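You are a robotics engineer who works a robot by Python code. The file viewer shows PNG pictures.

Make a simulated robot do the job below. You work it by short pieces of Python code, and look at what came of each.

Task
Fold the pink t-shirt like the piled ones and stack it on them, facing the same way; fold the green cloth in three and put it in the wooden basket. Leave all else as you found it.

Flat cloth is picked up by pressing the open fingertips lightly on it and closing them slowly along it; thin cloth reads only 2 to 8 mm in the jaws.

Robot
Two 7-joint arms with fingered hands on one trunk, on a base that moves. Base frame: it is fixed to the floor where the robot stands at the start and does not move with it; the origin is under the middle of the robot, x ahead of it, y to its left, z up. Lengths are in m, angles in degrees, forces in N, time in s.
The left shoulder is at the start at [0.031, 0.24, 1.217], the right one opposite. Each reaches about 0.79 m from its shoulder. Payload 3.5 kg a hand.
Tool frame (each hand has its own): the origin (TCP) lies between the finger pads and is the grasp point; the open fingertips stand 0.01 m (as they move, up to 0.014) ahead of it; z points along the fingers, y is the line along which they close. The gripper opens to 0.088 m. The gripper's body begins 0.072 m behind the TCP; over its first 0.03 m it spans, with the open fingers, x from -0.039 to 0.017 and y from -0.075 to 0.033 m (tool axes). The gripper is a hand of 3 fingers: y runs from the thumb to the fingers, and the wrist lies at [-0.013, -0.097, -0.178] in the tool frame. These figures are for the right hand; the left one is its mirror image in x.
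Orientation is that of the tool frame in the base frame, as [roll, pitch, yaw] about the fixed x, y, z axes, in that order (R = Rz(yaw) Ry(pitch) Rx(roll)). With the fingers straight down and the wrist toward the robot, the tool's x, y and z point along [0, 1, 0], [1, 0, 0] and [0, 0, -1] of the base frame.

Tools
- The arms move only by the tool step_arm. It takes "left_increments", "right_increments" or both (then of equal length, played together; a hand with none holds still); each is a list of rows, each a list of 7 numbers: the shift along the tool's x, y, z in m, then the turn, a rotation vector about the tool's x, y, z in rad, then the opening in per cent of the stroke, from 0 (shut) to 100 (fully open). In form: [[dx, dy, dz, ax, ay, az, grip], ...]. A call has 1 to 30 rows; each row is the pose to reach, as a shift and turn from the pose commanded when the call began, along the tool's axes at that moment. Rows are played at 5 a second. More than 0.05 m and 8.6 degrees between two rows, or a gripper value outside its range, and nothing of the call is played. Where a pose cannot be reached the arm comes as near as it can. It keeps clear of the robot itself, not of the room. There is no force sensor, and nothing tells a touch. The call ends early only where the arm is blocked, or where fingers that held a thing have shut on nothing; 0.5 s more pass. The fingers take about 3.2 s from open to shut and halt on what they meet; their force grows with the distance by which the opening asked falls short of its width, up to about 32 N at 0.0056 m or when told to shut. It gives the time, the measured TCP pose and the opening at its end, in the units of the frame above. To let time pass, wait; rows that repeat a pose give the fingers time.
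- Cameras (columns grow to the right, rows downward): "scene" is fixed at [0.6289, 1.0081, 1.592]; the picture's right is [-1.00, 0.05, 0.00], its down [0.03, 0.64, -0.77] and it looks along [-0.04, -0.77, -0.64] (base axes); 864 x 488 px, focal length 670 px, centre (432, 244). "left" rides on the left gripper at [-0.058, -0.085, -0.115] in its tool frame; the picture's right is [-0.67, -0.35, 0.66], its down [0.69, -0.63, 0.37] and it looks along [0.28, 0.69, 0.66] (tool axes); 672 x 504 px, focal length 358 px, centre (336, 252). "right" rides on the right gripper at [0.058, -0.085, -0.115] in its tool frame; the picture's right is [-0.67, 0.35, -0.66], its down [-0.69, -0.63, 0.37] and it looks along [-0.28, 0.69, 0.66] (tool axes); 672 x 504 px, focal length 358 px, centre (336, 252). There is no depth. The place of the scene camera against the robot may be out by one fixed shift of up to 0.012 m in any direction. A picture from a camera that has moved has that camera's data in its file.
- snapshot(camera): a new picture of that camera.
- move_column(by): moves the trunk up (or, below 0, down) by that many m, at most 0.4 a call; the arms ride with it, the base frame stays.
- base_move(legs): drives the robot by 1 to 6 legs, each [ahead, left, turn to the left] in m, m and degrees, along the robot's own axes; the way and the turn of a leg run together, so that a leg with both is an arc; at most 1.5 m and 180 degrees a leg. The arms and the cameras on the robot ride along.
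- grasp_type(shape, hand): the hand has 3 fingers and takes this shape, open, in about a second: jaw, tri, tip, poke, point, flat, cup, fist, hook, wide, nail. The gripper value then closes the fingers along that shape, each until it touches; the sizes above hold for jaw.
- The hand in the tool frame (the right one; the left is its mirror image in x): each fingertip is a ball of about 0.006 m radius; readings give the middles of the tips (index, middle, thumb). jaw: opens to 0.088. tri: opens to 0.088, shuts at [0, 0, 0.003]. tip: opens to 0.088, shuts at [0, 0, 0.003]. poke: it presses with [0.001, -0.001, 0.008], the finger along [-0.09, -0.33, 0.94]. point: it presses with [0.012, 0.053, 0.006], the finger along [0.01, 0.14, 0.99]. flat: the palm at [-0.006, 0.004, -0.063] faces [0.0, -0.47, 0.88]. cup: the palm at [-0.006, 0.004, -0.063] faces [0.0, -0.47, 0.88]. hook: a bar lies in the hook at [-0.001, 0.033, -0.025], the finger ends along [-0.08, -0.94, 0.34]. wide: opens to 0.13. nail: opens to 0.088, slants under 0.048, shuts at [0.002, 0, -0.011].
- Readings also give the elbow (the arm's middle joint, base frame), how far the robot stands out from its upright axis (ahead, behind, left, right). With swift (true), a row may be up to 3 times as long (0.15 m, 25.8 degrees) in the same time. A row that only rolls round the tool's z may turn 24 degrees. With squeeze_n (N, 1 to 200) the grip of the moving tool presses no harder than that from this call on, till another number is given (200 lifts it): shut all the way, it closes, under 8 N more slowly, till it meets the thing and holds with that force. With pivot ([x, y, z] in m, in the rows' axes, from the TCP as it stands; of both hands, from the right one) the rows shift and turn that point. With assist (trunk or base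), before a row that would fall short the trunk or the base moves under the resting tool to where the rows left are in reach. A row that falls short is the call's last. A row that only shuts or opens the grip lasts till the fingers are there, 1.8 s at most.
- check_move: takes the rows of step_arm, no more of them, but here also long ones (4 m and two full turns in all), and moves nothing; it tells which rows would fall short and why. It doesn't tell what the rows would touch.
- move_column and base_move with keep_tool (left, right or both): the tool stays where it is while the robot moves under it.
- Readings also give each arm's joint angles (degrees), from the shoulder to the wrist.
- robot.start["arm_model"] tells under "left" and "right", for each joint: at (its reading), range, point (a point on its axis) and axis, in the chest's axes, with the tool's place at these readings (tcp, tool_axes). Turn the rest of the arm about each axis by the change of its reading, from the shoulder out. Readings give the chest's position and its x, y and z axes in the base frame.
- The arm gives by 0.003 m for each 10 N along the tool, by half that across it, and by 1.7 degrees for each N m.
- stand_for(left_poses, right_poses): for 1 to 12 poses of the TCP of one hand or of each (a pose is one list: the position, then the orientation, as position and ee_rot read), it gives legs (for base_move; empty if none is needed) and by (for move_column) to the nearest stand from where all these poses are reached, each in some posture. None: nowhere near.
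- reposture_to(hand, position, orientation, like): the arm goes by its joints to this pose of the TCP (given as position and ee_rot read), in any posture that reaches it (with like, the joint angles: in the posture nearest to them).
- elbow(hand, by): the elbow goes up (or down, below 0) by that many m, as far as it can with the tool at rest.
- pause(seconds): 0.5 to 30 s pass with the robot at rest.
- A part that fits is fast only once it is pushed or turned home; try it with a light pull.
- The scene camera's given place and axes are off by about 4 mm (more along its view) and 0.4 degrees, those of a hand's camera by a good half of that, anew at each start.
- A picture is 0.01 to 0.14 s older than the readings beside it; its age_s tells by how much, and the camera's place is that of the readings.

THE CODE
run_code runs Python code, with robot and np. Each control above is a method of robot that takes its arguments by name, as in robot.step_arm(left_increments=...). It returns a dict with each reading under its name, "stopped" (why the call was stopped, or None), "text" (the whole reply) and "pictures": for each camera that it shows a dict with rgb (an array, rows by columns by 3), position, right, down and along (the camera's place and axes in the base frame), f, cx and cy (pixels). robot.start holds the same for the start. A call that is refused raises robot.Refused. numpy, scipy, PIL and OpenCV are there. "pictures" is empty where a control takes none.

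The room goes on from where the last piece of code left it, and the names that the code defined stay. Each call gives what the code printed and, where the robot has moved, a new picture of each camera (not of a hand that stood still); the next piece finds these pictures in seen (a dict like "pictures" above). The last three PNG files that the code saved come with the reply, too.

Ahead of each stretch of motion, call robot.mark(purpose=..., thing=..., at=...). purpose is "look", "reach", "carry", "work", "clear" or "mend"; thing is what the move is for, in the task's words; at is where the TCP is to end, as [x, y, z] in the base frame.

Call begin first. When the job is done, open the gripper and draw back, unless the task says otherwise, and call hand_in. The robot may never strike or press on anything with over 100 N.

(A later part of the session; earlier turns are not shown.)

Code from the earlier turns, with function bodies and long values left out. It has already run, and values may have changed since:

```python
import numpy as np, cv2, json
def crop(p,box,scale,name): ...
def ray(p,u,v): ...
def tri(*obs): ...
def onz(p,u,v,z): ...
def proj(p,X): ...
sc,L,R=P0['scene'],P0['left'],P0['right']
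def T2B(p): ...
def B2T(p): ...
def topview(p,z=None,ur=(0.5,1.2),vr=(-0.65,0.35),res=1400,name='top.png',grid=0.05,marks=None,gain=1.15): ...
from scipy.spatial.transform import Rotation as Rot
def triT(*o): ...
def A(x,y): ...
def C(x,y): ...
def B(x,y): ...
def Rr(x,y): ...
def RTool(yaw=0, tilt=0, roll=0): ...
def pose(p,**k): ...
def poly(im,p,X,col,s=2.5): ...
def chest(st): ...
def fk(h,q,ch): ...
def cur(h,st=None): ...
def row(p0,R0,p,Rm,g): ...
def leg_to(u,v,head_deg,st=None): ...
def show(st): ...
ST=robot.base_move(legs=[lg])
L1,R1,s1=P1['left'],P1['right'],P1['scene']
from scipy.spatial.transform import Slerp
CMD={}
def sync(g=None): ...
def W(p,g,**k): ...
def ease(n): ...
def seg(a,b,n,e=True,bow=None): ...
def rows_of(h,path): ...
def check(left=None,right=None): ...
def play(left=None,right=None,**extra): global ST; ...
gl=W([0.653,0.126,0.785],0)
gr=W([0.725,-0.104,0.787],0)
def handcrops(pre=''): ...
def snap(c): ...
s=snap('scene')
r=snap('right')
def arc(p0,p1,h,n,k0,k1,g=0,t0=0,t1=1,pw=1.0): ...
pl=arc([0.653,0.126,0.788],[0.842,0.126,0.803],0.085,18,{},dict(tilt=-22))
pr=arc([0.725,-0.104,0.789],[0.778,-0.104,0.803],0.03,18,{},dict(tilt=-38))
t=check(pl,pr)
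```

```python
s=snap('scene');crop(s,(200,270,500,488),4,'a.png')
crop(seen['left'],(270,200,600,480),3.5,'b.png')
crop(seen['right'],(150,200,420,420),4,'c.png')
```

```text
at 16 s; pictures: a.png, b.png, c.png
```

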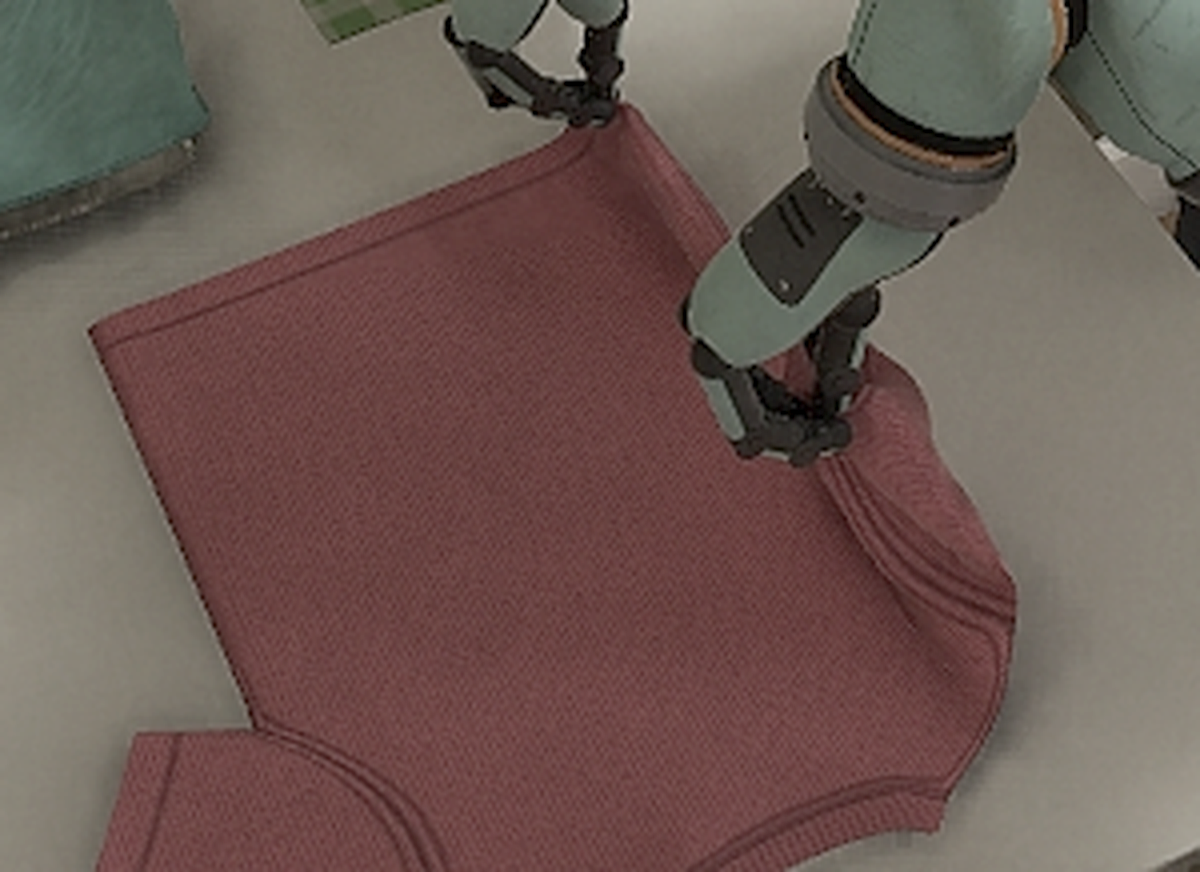

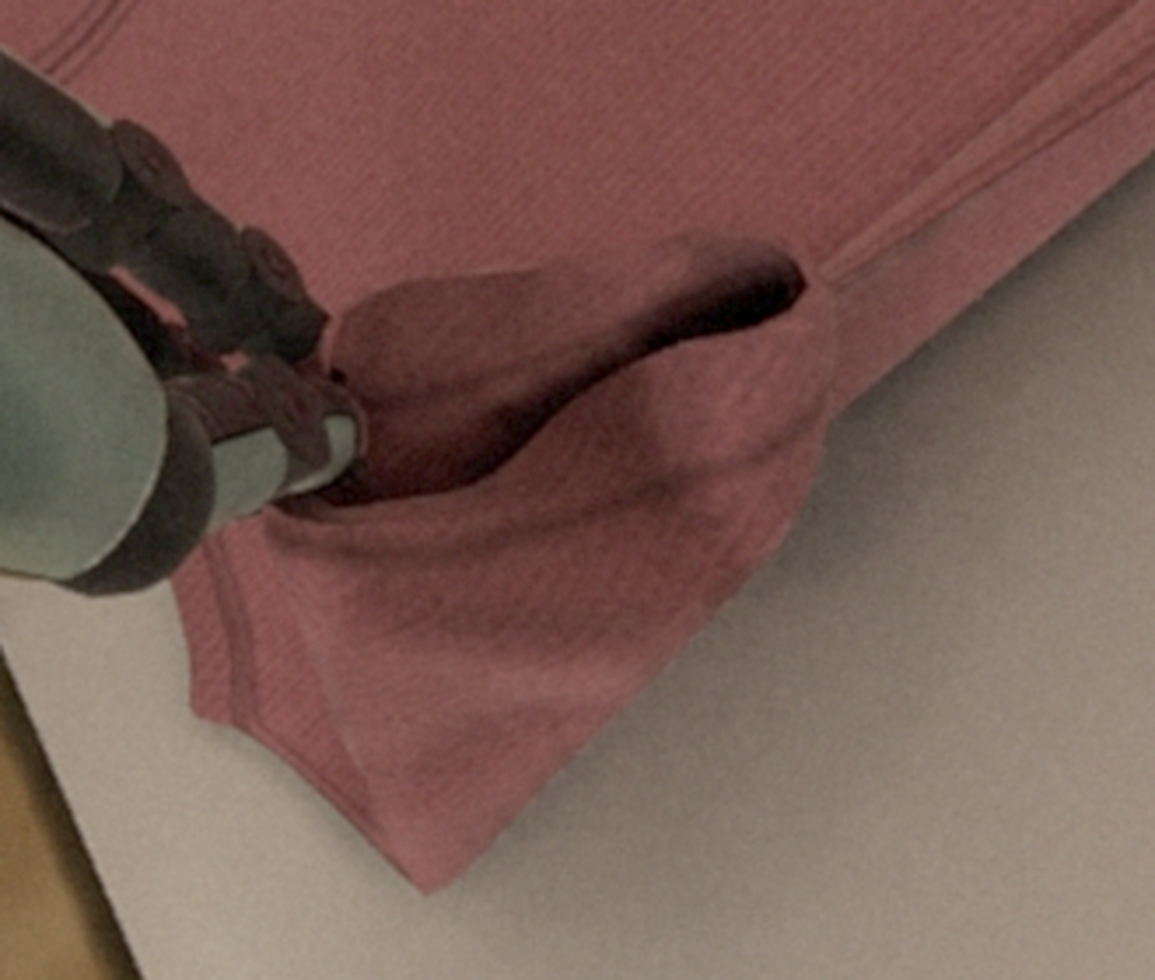

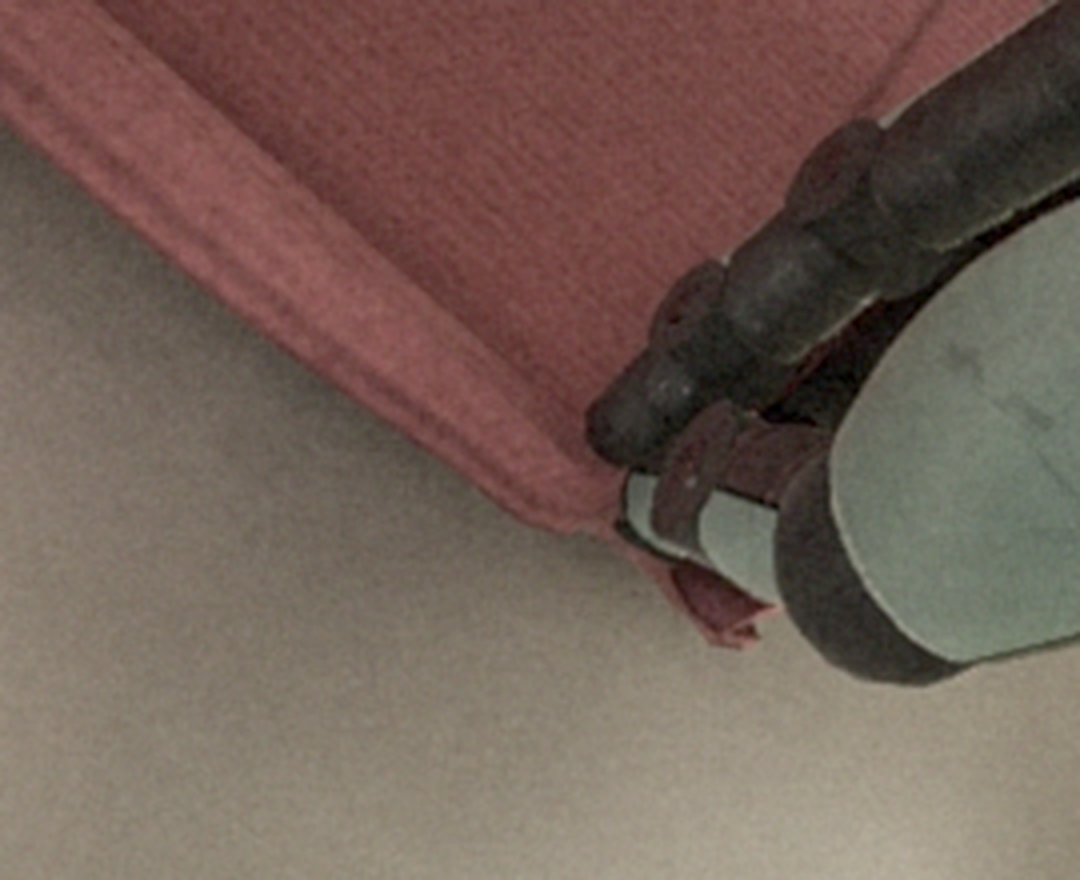

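```python
def spline(start,wps,n,e=True):
    # smooth path through waypoints (pos,R,g), even in arc length (+turn), eased
    from scipy.interpolate import PchipInterpolator,CubicSpline
    K=[start]+list(wps)
    d=[0]
    for a,b in zip(K[:-1],K[1:]):
        ang=Rot.from_matrix(a[1].T@b[1]).magnitude()
        d.append(d[-1]+max(np.linalg.norm(b[0]-a[0]),ang*0.2,abs(b[2]-a[2])*0.0008,1e-4))
    d=np.array(d)/d[-1]
    P=PchipInterpolator(d,np.array([B2T(k[0]) for k in K]));G=PchipInterpolator(d,[k[2] for k in K])
    sl=Slerp(d,Rot.from_matrix([k[1] for k in K]))
    ts=np.clip(ease(n) if e else np.arange(1,n+1)/n,0,1)
    return [(T2B(P(t)),sl(t).as_matrix(),float(G(t))) for t in ts]
pl=spline(CMD['left'],[W([0.812,0.126,0.855],0,tilt=-16),W([0.845,0.126,0.802],0,tilt=-18)],9)
pr=spline(CMD['right'],[W([0.774,-0.105,0.819],0,tilt=-26),W([0.784,-0.106,0.802],0,tilt=-28)],9)
play(pl,pr);show(ST)
s=snap('scene');crop(s,(200,270,500,488),4,'a.png')
topview(s,z=0.79,ur=(0.6,1.05),vr=(-0.2,0.3),res=2000,name='b.png');
```

```text
left err mm [-1.9 -0.4  2.5] tips [[-0.0049, 0.0072, 0.0039], [0.0093, -0.0011, 0.0023], [-0.0008, -0.0034, 0.0008]]
right err mm [-1.6 -0.4  2. ] tips [[0.0051, 0.0027, 0.0016], [-0.0101, 0.005, 0.0032], [-0.0013, -0.0022, -0.0004]]
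left T [0.8431 0.1256 0.8045] rot [-162.2, -0.2, 114.2] w 0.0 elbow [0.5542 0.2814 0.991 ] q [39.7, 12.4, -26.7, 72.9, 46.7, -98.3, 62.8]
right T [ 0.7824 -0.1064  0.804 ] rot [-152.3, 0.1, 114.2] w 0.0 elbow [ 0.5265 -0.2555  0.971 ] q [33.4, 11.9, -22.9, 82.0, 56.9, -116.3, 68.9]
base [0.3128 0.0164] -0.21714363150431737 chest [0.3092 0.0162 1.2189] t 18.9 stopped None
at 19 s; pictures: scene, right, left, a.png, b.png
```

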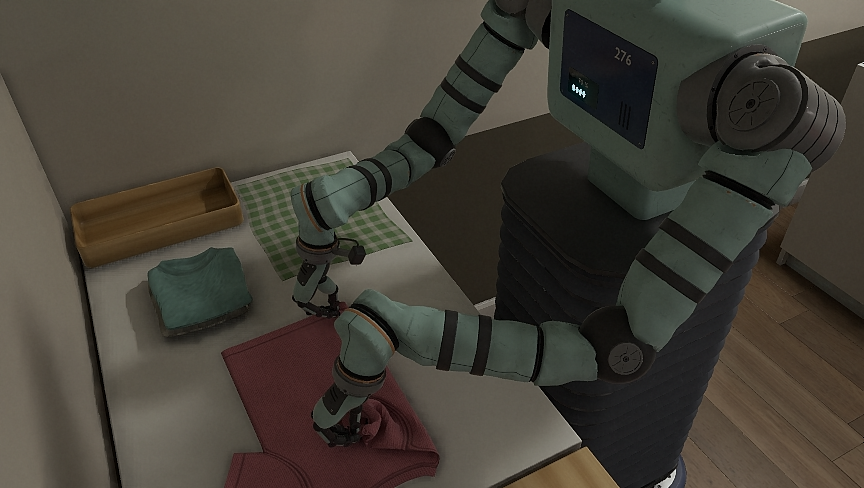

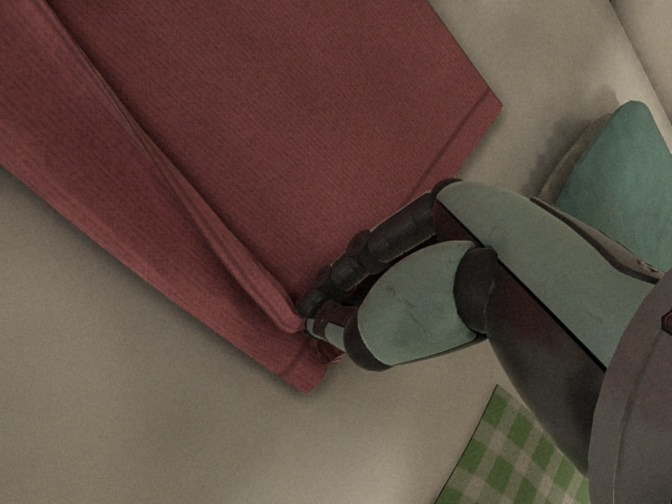

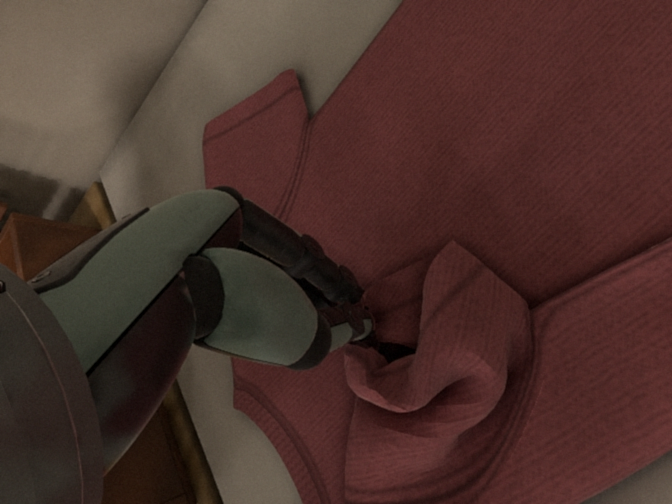

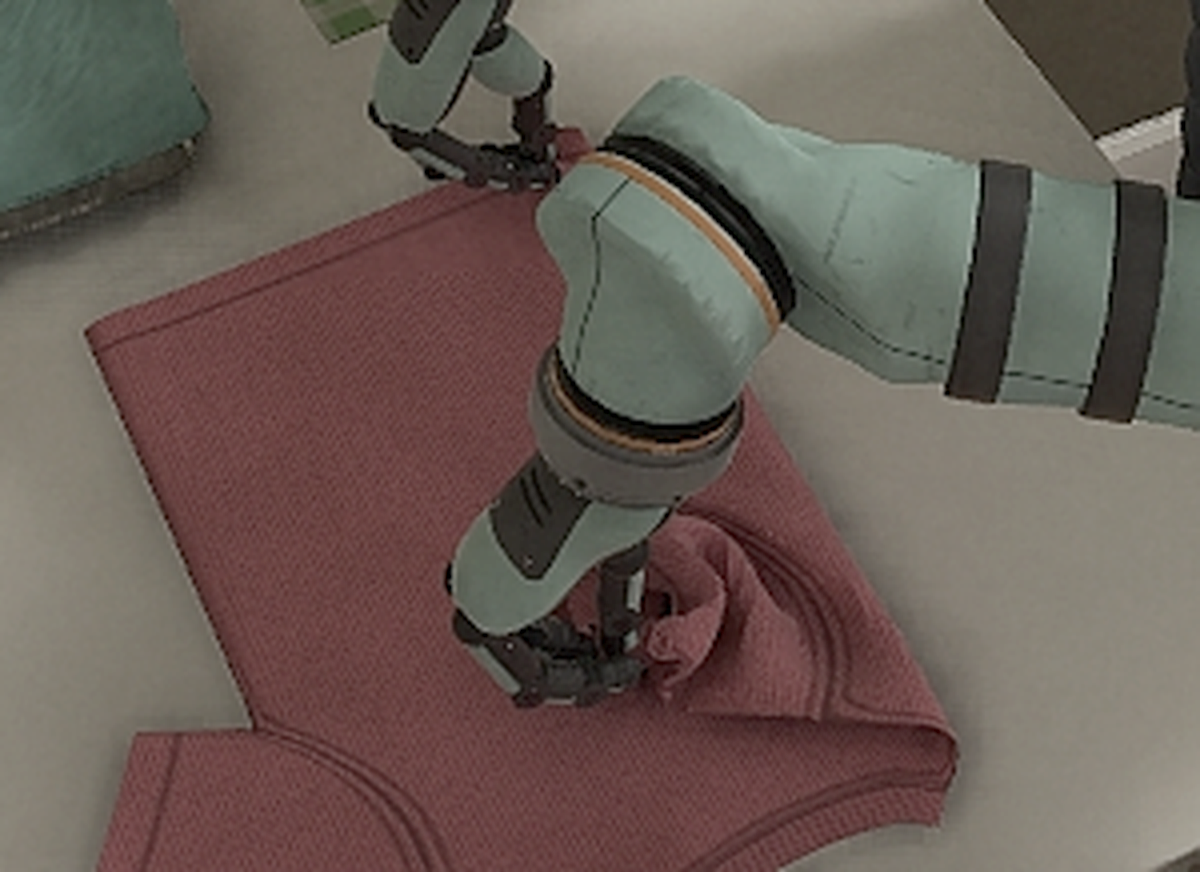

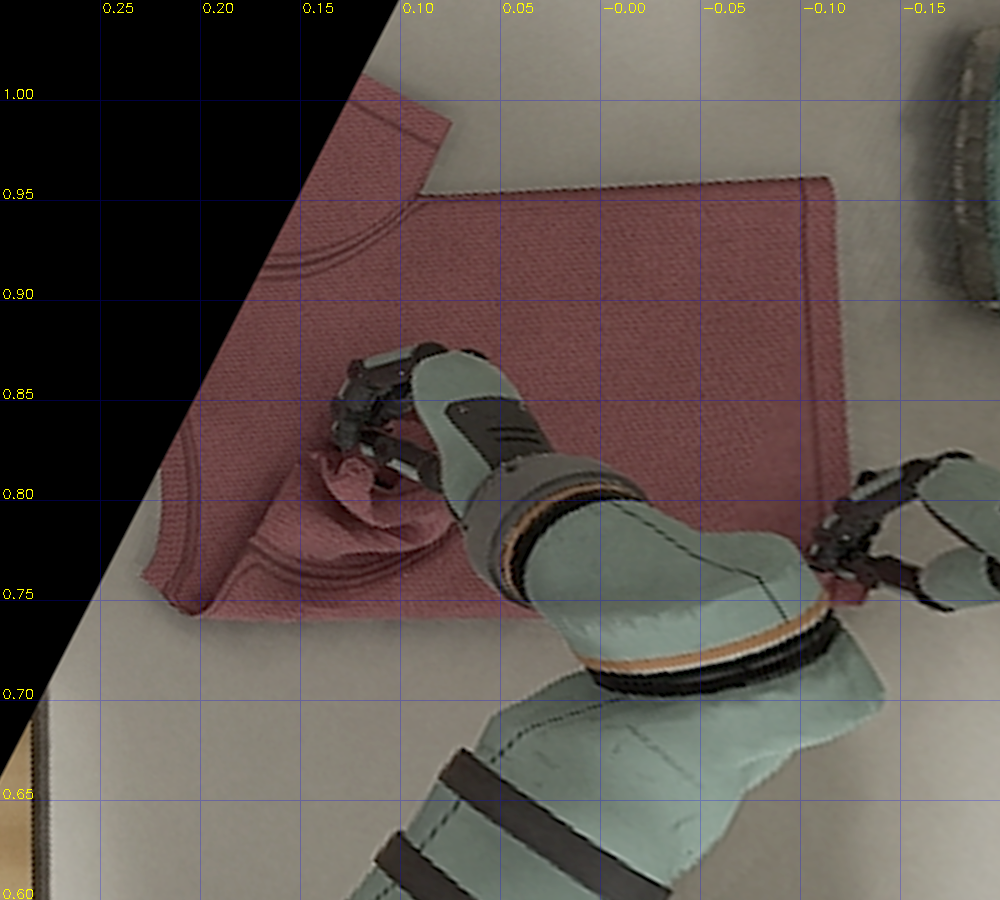

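```python
r=snap('right');print(B2T(onz(r,308,393,0.787)),B2T(onz(r,503,104,0.783)),B2T(onz(r,0,165,0.787)))
robot.mark(purpose='clear',thing='pink t-shirt',at=list(T2B([0.90,0.126,0.86])))
pl=seg(CMD['left'],W([0.860,0.126,0.806],25,tilt=-14),5,e=False)
pr=seg(CMD['right'],W([0.799,-0.106,0.806],25,tilt=-22),5,e=False)
pl+=spline(pl[-1],[W([0.885,0.126,0.825],30,tilt=-8),W([0.91,0.128,0.87],30)],7)
pr+=spline(pr[-1],[W([0.825,-0.106,0.825],30,tilt=-14),W([0.87,-0.104,0.87],30)],7)
play(pl,pr);show(ST)
s=snap('scene');crop(s,(200,270,500,488),4,'a.png')
```

```text
[ 0.7556 -0.1312  0.787 ] [ 0.9672 -0.1206  0.783 ] [0.7489 0.0143 0.787 ]
left err mm [-2.1 -0.6  2.7] tips [[-0.0054, 0.0192, 0.0026], [0.0089, 0.0192, 0.0031], [-0.0001, -0.0187, 0.0021]]
right err mm [-1.9 -0.4  2.3] tips [[0.0051, 0.0194, 0.0028], [-0.009, 0.0187, 0.0034], [0.0001, -0.0184, 0.0027]]
left T [0.9079 0.1274 0.8727] rot [-179.9, 0.1, 114.3] w 0.0259 elbow [0.5694 0.2932 1.007 ] q [43.0, 15.4, -27.1, 78.1, 36.3, -87.8, 61.9]
right T [ 0.8681 -0.1044  0.8723] rot [179.8, 0.1, 114.2] w 0.0274 elbow [ 0.5395 -0.2778  0.985 ] q [36.0, 17.0, -26.9, 90.1, 36.6, -94.0, 64.9]
base [0.3128 0.0164] -0.21714363150431737 chest [0.3094 0.0163 1.2189] t 25.2 stopped None
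at 25 s; pictures: scene, right, left, a.png
```

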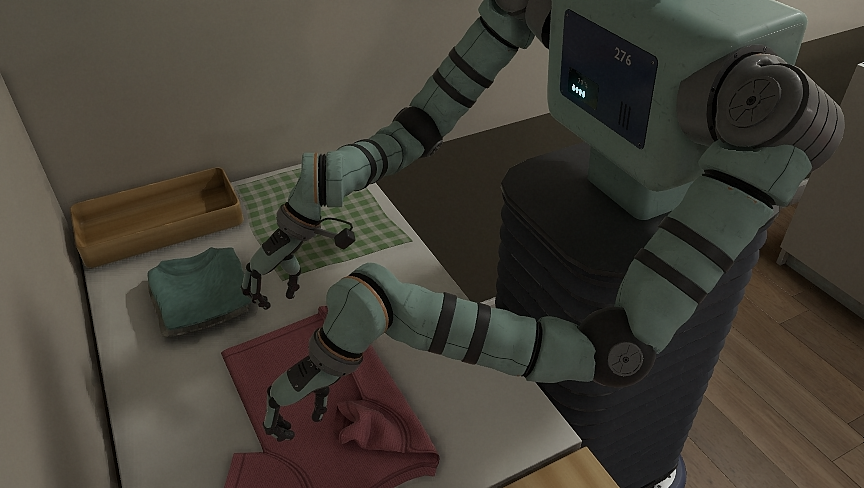

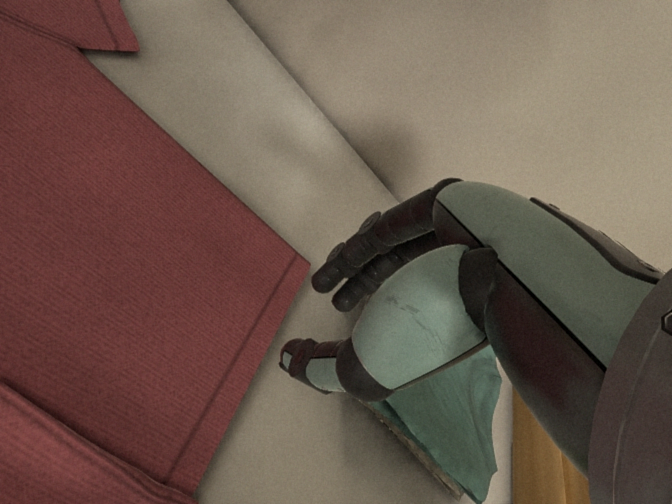

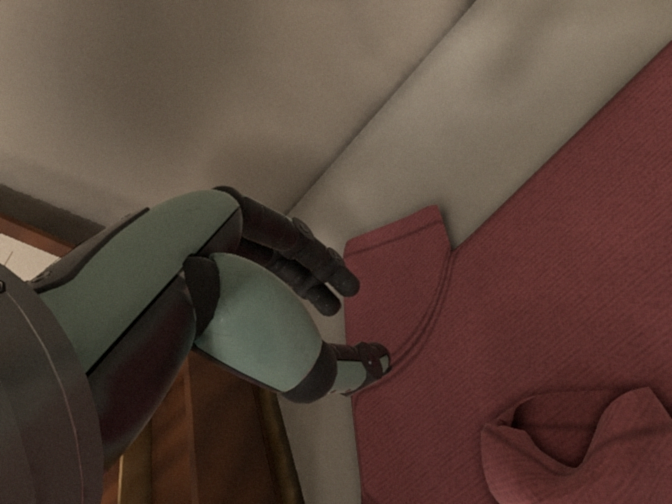

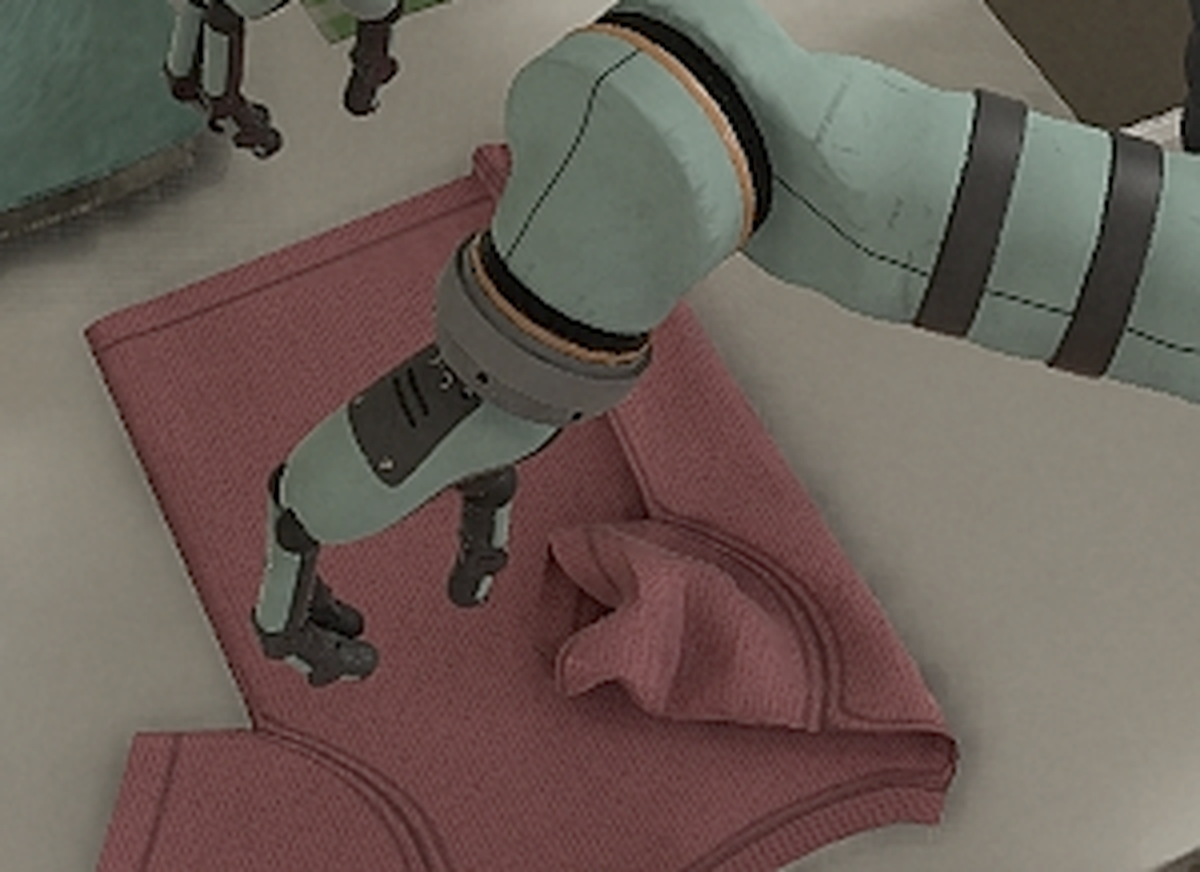

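```python
P3=dict(seen);s3=snap('scene');L3=P3['left'];R3=P3['right']
crop(s3,(320,380,450,488),8,'a.png');crop(L3,(450,360,672,504),5,'b.png')
topview(R3,z=0.785,ur=(0.72,1.1),vr=(-0.4,0.15),res=2000,name='c.png');
```

```text
at 25 s; pictures: a.png, b.png, c.png
```

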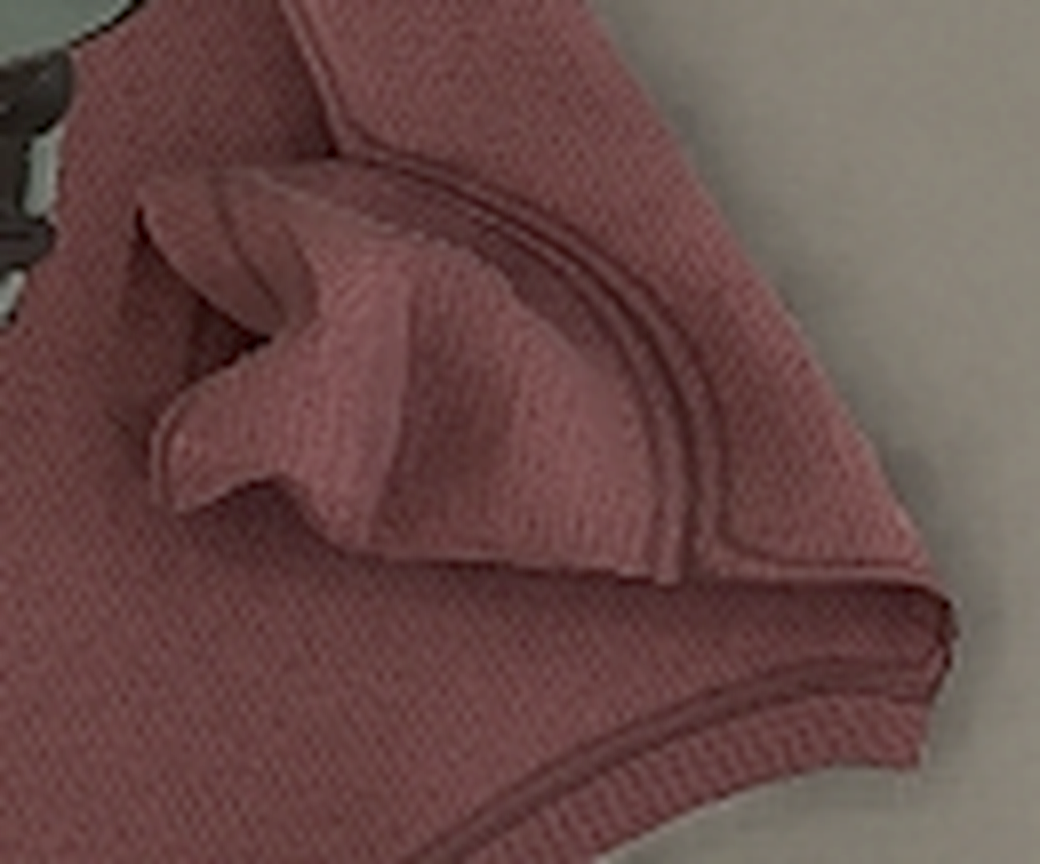

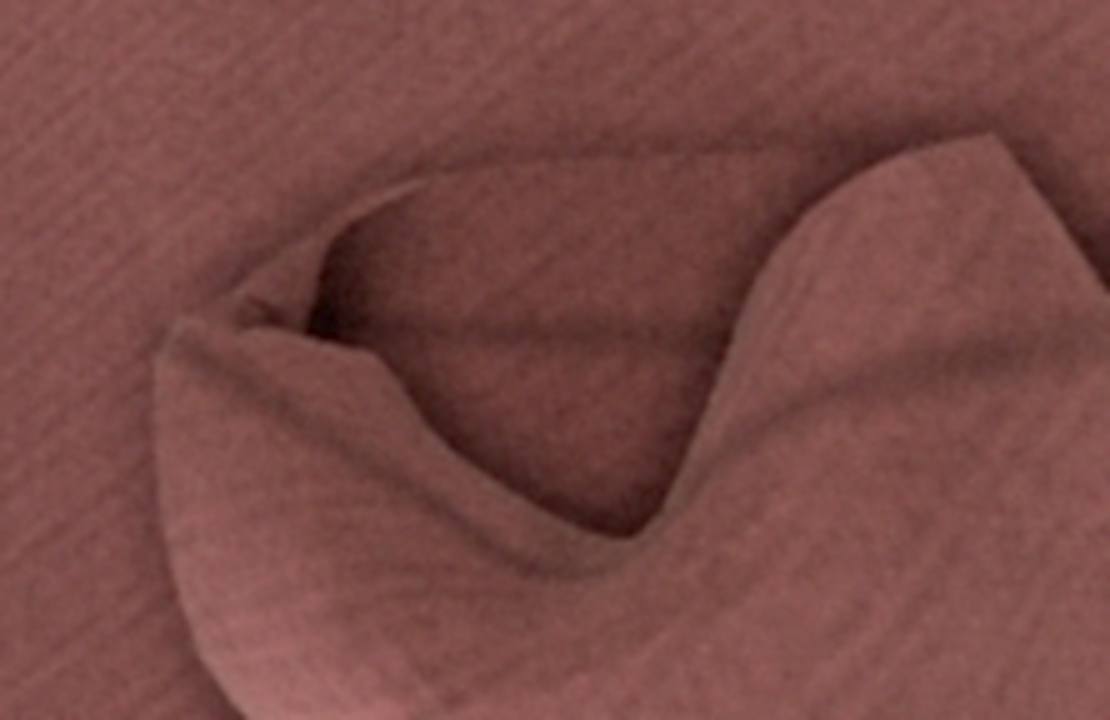

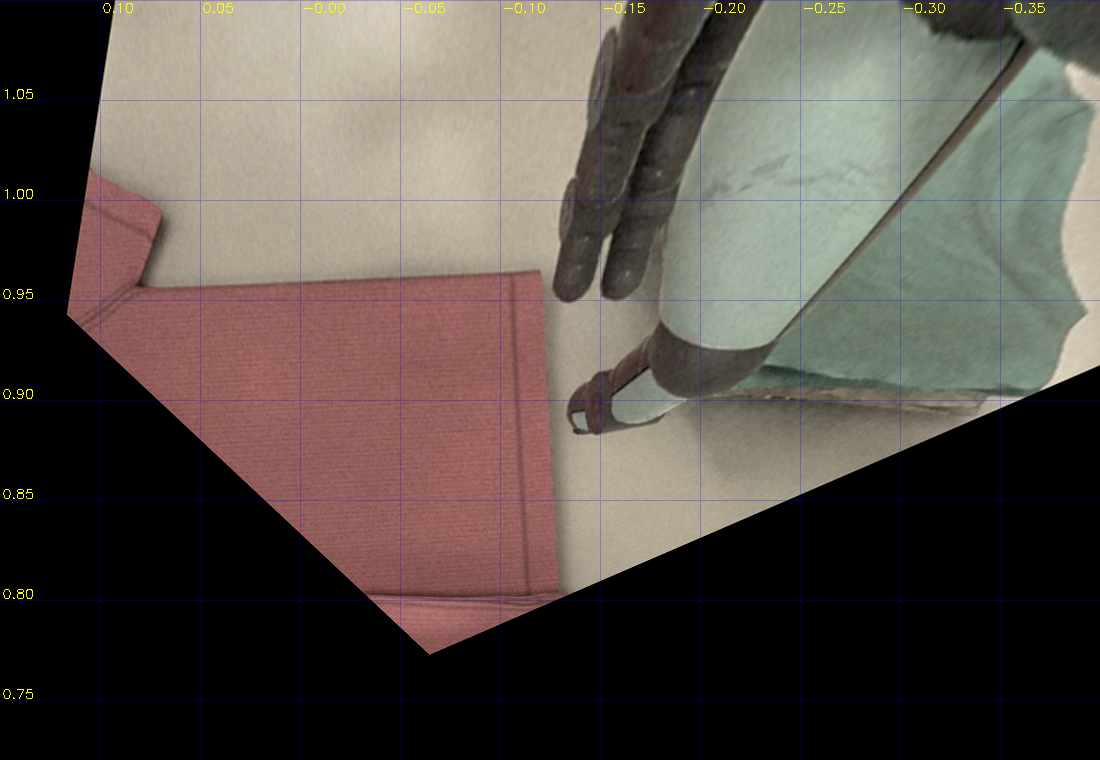

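```python
def a_(x,y): return (s3,320+x/8,380+y/8)
def b_(x,y): return (L3,450+x/5,360+y/5)
print('cuff low corner',triT(a_(138,195),b_(992,135)))
print('notch',triT(a_(272,340),b_(632,540)))
print('tip',triT(a_(180,515),b_(165,335)))
print('armpit',B2T(onz(*a_(340,152),0.795)),'seam top',B2T(onz(*a_(680,580),0.795)))
for z in (0.795,0.805,0.815):
    print(z,B2T(onz(*a_(410,280),z)),B2T(onz(*a_(370,540),z)),B2T(onz(*a_(500,270),z)))
print('far sleeve',B2T(onz(L3,346,241,0.783)),B2T(onz(L3,438,205,0.784)),B2T(onz(L3,454,249,0.783)))
```

```text
cuff low corner (array([0.8398, 0.0644, 0.7957]), array([0.0043, 0.0043]))
notch (array([0.8301, 0.1057, 0.7964]), array([0.0041, 0.0041]))
tip (array([0.8588, 0.1301, 0.7962]), array([0.0059, 0.0059]))
armpit [0.7996 0.0737 0.795 ] seam top [0.7826 0.1823 0.795 ]
0.795 [0.7993 0.1053 0.795 ] [0.8263 0.1512 0.795 ] [0.7841 0.1107 0.795 ]
0.805 [0.8016 0.1123 0.805 ] [0.8283 0.1576 0.805 ] [0.7867 0.1176 0.805 ]
0.815 [0.804  0.1193 0.815 ] [0.8303 0.164  0.815 ] [0.7892 0.1245 0.815 ]
far sleeve [1.0379 0.1435 0.783 ] [0.995  0.0694 0.784 ] [0.9593 0.0821 0.783 ]
at 25 s; pictures: none, as the robot has not moved
```

```python
robot.mark(purpose='mend',thing='pink t-shirt',at=list(T2B([0.865,0.12,0.804])))
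pl=spline(CMD['left'],[W([0.80,0.122,0.85],30,tilt=-12),W([0.765,0.118,0.822],30,tilt=-15),W([0.770,0.118,0.804],30,tilt=-15)],8)
pl+=spline(pl[-1],[W([0.80,0.118,0.8025],30,tilt=-15),W([0.86,0.120,0.801],30,tilt=-15),W([0.89,0.124,0.82],30,tilt=-9),W([0.925,0.128,0.87],30)],16)
t=check(pl)
if 'every row' in t:
    play(pl);show(ST)
    s=snap('scene');crop(s,(200,270,500,488),4,'a.png')
```

```text
every row is in reach
left err mm [-2.  -0.4  3.1] tips [[-0.0054, 0.0192, 0.0026], [0.0089, 0.0192, 0.0031], [-0.0001, -0.0187, 0.0021]]
left T [0.923  0.1276 0.8731] rot [180.0, 0.1, 114.2] w 0.0263 elbow [0.5794 0.2887 1.016 ] q [45.6, 15.1, -27.1, 73.3, 36.2, -84.8, 60.1]
right T [ 0.868  -0.1045  0.8721] rot [179.8, 0.1, 114.2] w 0.0274 elbow [ 0.5386 -0.2774  0.985 ] q [35.9, 17.0, -26.9, 90.1, 36.6, -93.9, 64.9]
base [0.3128 0.0164] -0.21714363150431737 chest [0.3094 0.0162 1.2194] t 30.4 stopped None
at 30 s; pictures: scene, left, a.png
```

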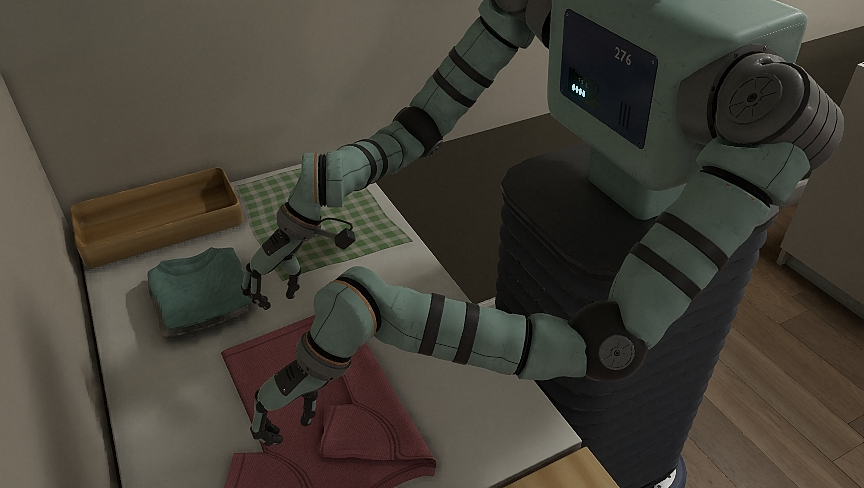

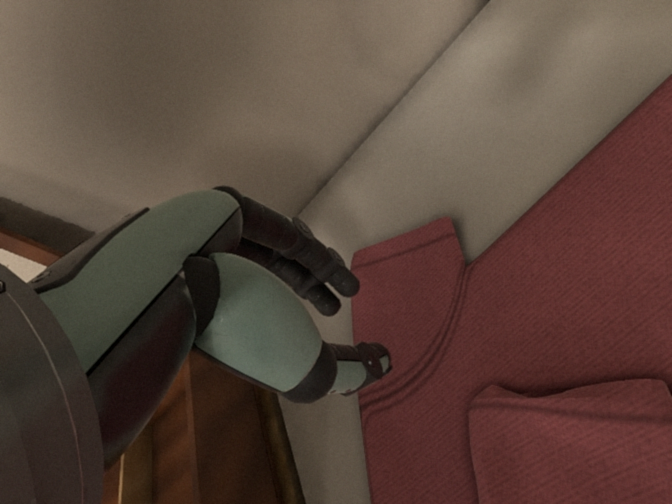

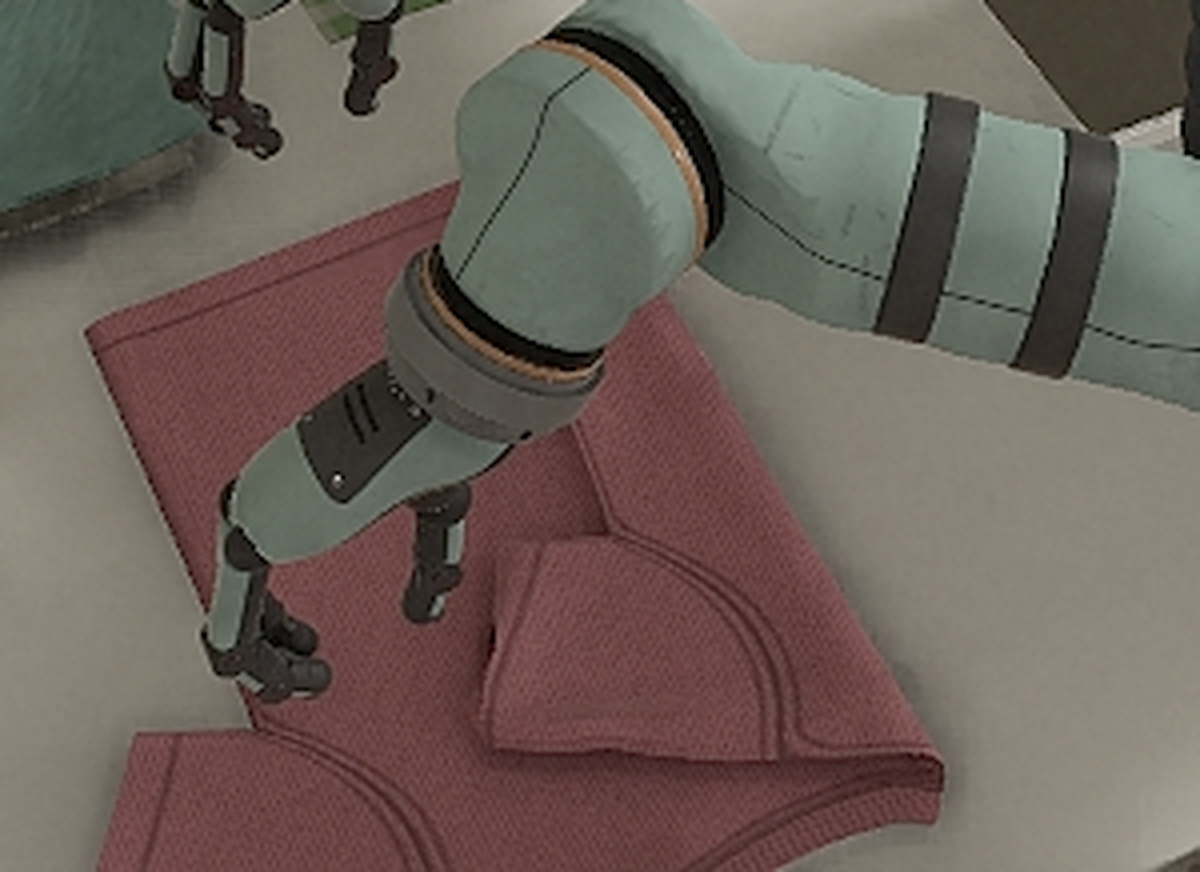

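```python
from scipy.optimize import least_squares
pts=[([0.699,0.0802,0.7825],(431.5,380)),([0.6195,0.1372,0.782],(497,388.5)),([0.9683,-0.1219,0.7825],(220,352)),([0.7017,-0.1239,0.7835],(375,295.5)),([1.0055,0.0662,0.7838],(226,454.5)),([0.9683,0.0809,0.783],(254,454)),([0.6652,0.0651,0.7843],(446,363.5))]
for (cam,u,v),q in [((R,74,121),(412,241)),((R,344,253),(350,158)),((R,353,127),(234,184)),((L,304,83),(283,280.5)),((R1,246,413),(283,280.5))]:
    X=B2T(onz(cam,u,v,0.783));print(X);pts.append((X,q))
def adj(p,x):
    Rr_=Rot.from_rotvec(x[3:]).as_matrix()
    q=dict(p);q['position']=np.array(p['position'])+x[:3]
    for k in ('right','down','along'): q[k]=Rr_@np.array(p[k])
    return q
def res(x):
    q=adj(sc,x)
    return np.concatenate([np.ravel([proj(q,T2B(X))-np.array(uv) for X,uv in pts]),x[:3]/0.008,x[3:]/0.007])
o=least_squares(res,np.zeros(6));XS=o.x;print(XS,o.fun.round(1))
def scene(): return adj(snap('scene'),XS)
s=scene();L4=seen['left']
topview(s,z=0.786,ur=(0.7,1.1),vr=(-0.4,0.3),res=2000,name='a.png');
topview(L4,z=0.784,ur=(0.8,1.15),vr=(-0.15,0.25),res=2000,name='b.png');
```

```text
[ 0.5791 -0.2304  0.783 ]
[ 0.5789 -0.5525  0.783 ]
[ 0.8433 -0.5628  0.783 ]
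[ 0.8255 -0.2372  0.783 ]
[ 0.8294 -0.2378  0.783 ]
[-0.0001 -0.0069 -0.005   0.0046 -0.0053  0.0043] [-0.6  0.7 -1.1  0.1  0.1 -0.3  0.6  0.6 -0.9  0.2  1.  -1.4  0.1  1.4  1.2 -0.8  0.3 -0.3 -3.8  2.9  2.6 -1.7  0.4 -1.3 -0.  -0.9 -0.6  0.7 -0.8
  0.6]
at 30 s; pictures: a.png, b.png
```

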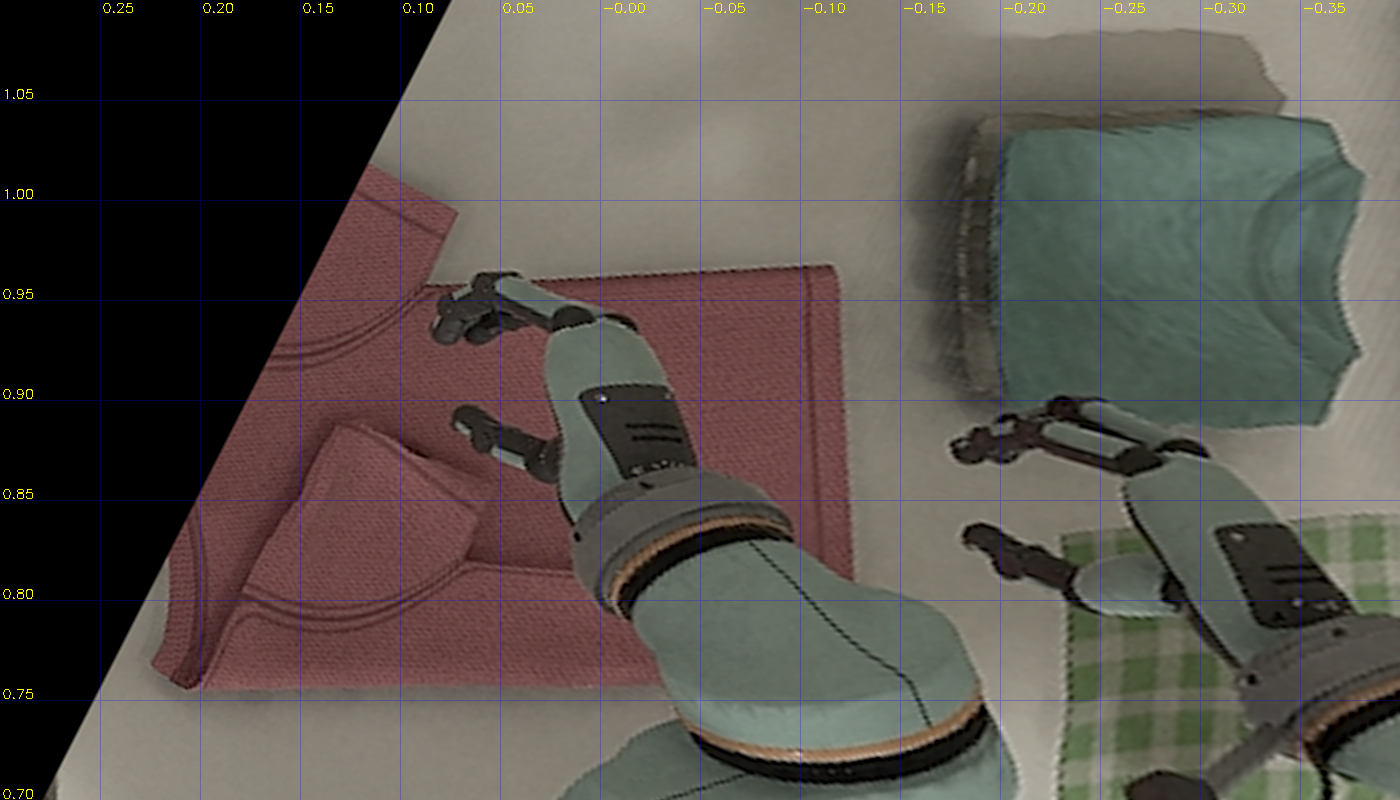

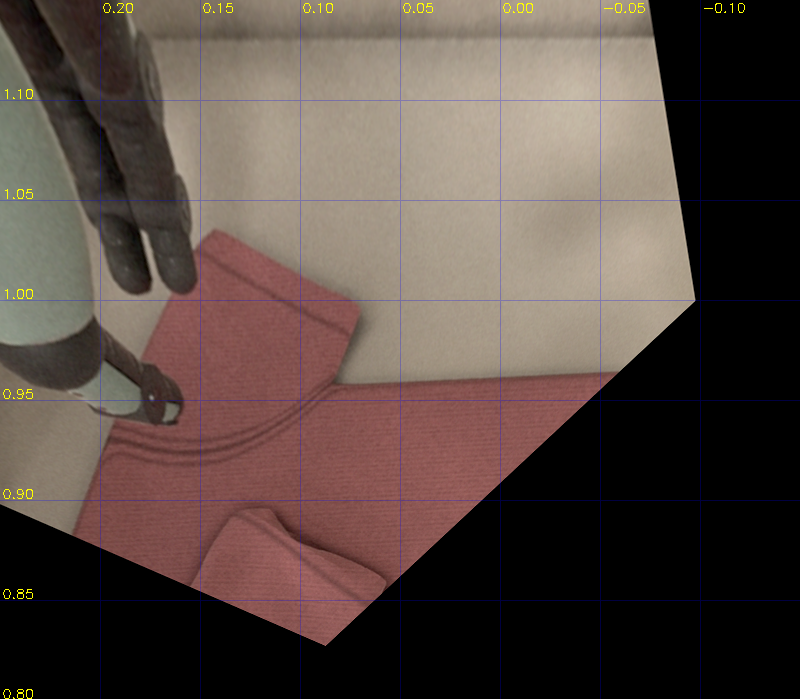

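```python
robot.mark(purpose='reach',thing='pink t-shirt',at=list(T2B([1.006,0.147,0.79])))
ST=robot.move_column(by=-0.14,keep_tool='both');print(ST['text']);show(ST)
```

```text
t: 33.2
left_position: [0.7897, 0.4952, 0.874]
left_ee_rot: [180.0, 0.2, 114.2]
left_gripper_width: 0.0263
left_shape: jaw
left_fingertips: [[-0.0054, 0.0192, 0.0026], [0.0089, 0.0192, 0.0031], [-0.0001, -0.0187, 0.0021]]
left_joint angles: [57.6, 13.9, -12.3, 99.2, 55.1, -128.9, 74.5]
left_elbow: [0.474, 0.511, 0.873]
right_position: [0.8341, 0.2609, 0.8733]
right_ee_rot: [179.7, 0.1, 114.3]
right_gripper_width: 0.0274
right_shape: jaw
right_fingertips: [[0.0051, 0.0194, 0.0028], [-0.009, 0.0187, 0.0034], [0.0001, -0.0184, 0.0027]]
right_joint angles: [49.8, 8.0, -8.9, 113.3, 58.0, -143.7, 79.1]
right_elbow: [0.645, 0.046, 0.839]
trunk travel left (down, up): [-0.154, 0.3]
robot x, y, heading: [0.2785, 0.1433, 24.0]
stands out: [0.66, 0.25, 0.32, 0.31]
chest position: [0.3213, 0.1624, 1.0732]
chest axes: [[0.8863, 0.3977, -0.2372], [-0.4094, 0.9123, -0.0001], [0.2164, 0.0972, 0.9715]]
left T [0.9233 0.1277 0.874 ] rot [180.0, 0.2, 114.2] w 0.0263 elbow [0.6419 0.2716 0.873 ] q [57.6, 13.9, -12.3, 99.2, 55.1, -128.9, 74.5]
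right T [ 0.8677 -0.1042  0.8733] rot [179.7, 0.1, 114.3] w 0.0274 elbow [ 0.6071 -0.2226  0.839 ] q [49.8, 8.0, -8.9, 113.3, 58.0, -143.7, 79.1]
base [0.3128 0.0164] -0.21714363150431737 chest [0.3596 0.0163 1.0732] t 33.2 stopped None
at 33 s; pictures: scene
```

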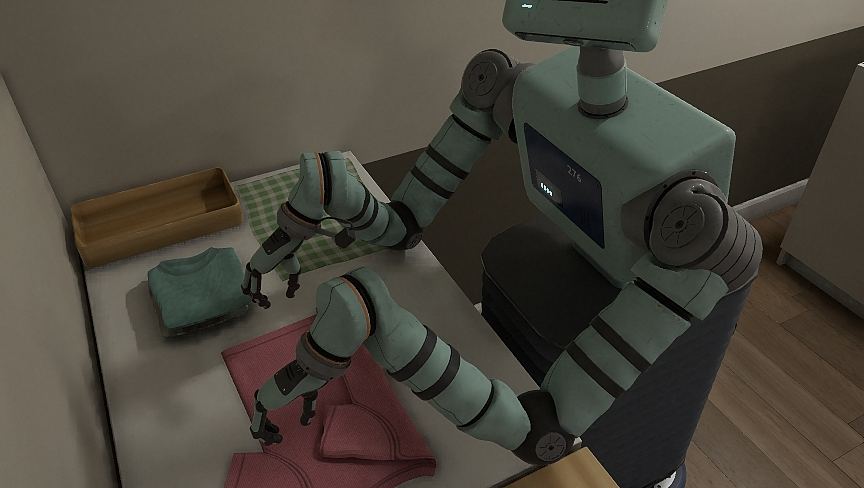

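```python
ST=robot.elbow(hand='right',by=0.09);show(ST)
ST=robot.elbow(hand='left',by=0.07);show(ST)
gl=W([1.008,0.147,0.812],30,yaw=25);gr=W([0.956,-0.101,0.812],30)
pl=spline(CMD['left'],[W([0.99,0.143,0.845],30,yaw=20),gl],8);pr=spline(CMD['right'],[W([0.94,-0.101,0.845],30),gr],8)
check(pl,pr)
```

```text
left T [0.9237 0.1275 0.8732] rot [180.0, 0.1, 114.2] w 0.0263 elbow [0.6428 0.2712 0.872 ] q [57.8, 13.8, -12.2, 99.3, 55.3, -129.4, 74.7]
right T [ 0.8683 -0.1051  0.8722] rot [179.7, 0.2, 114.2] w 0.0274 elbow [ 0.6505 -0.3507  0.932 ] q [62.1, 39.9, -35.4, 114.3, 76.7, -124.5, 101.4]
base [0.3128 0.0164] -0.21714363150431737 chest [0.3607 0.016  1.0717] t 34.4 stopped None
left T [0.9237 0.1274 0.8722] rot [180.0, 0.0, 114.2] w 0.0263 elbow [0.6694 0.3546 0.94  ] q [66.6, 35.3, -34.7, 99.9, 70.6, -116.0, 90.1]
right T [ 0.8685 -0.1048  0.8721] rot [179.7, 0.1, 114.3] w 0.0274 elbow [ 0.6504 -0.3507  0.931 ] q [62.1, 39.9, -35.3, 114.3, 76.8, -124.6, 101.4]
base [0.3128 0.0164] -0.21714363150431737 chest [0.3611 0.0162 1.0711] t 35.5 stopped None
every row is in reach
at 36 s; pictures: scene
```

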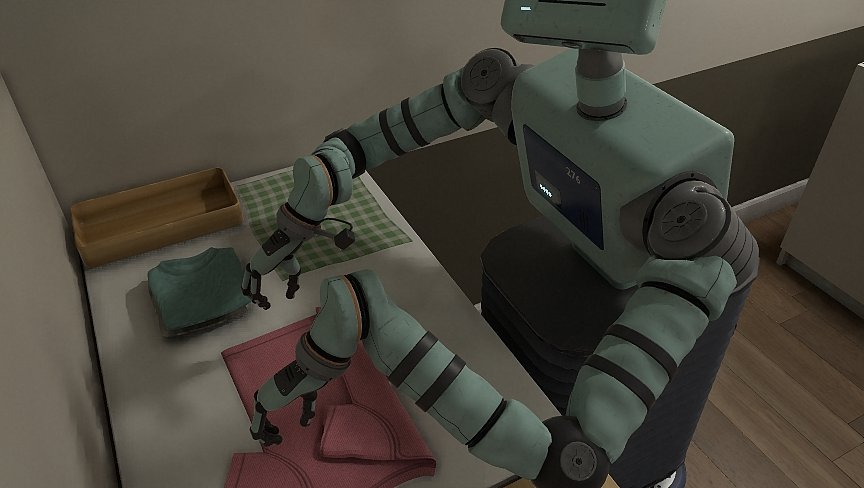

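```python
gl=W([1.008,0.147,0.802],30,yaw=25);gr=W([0.956,-0.101,0.802],30)
pl=spline(CMD['left'],[W([0.992,0.143,0.84],30,yaw=20),gl],9);pr=spline(CMD['right'],[W([0.942,-0.101,0.84],30),gr],9)
play(pl,pr);show(ST)
```

```text
left err mm [-1.4 -0.9  2.4] tips [[-0.0054, 0.0192, 0.0026], [0.0089, 0.0192, 0.0031], [-0.0001, -0.0187, 0.0021]]
right err mm [-1.  -0.3  2.9] tips [[0.0051, 0.0194, 0.0028], [-0.009, 0.0187, 0.0034], [0.0001, -0.0184, 0.0027]]
left T [1.0066 0.1461 0.8044] rot [-179.9, 0.0, 138.9] w 0.0263 elbow [0.6875 0.295  0.944 ] q [72.2, 25.1, -39.2, 68.7, 52.8, -105.2, 98.7]
right T [ 0.955  -0.1013  0.8049] rot [179.8, 0.1, 114.3] w 0.0274 elbow [ 0.6602 -0.3167  0.92  ] q [63.4, 33.0, -38.2, 89.3, 58.1, -98.7, 79.2]
base [0.3128 0.0164] -0.21714363150431737 chest [0.3615 0.016  1.0711] t 37.8 stopped None
at 38 s; pictures: scene, right, left
```

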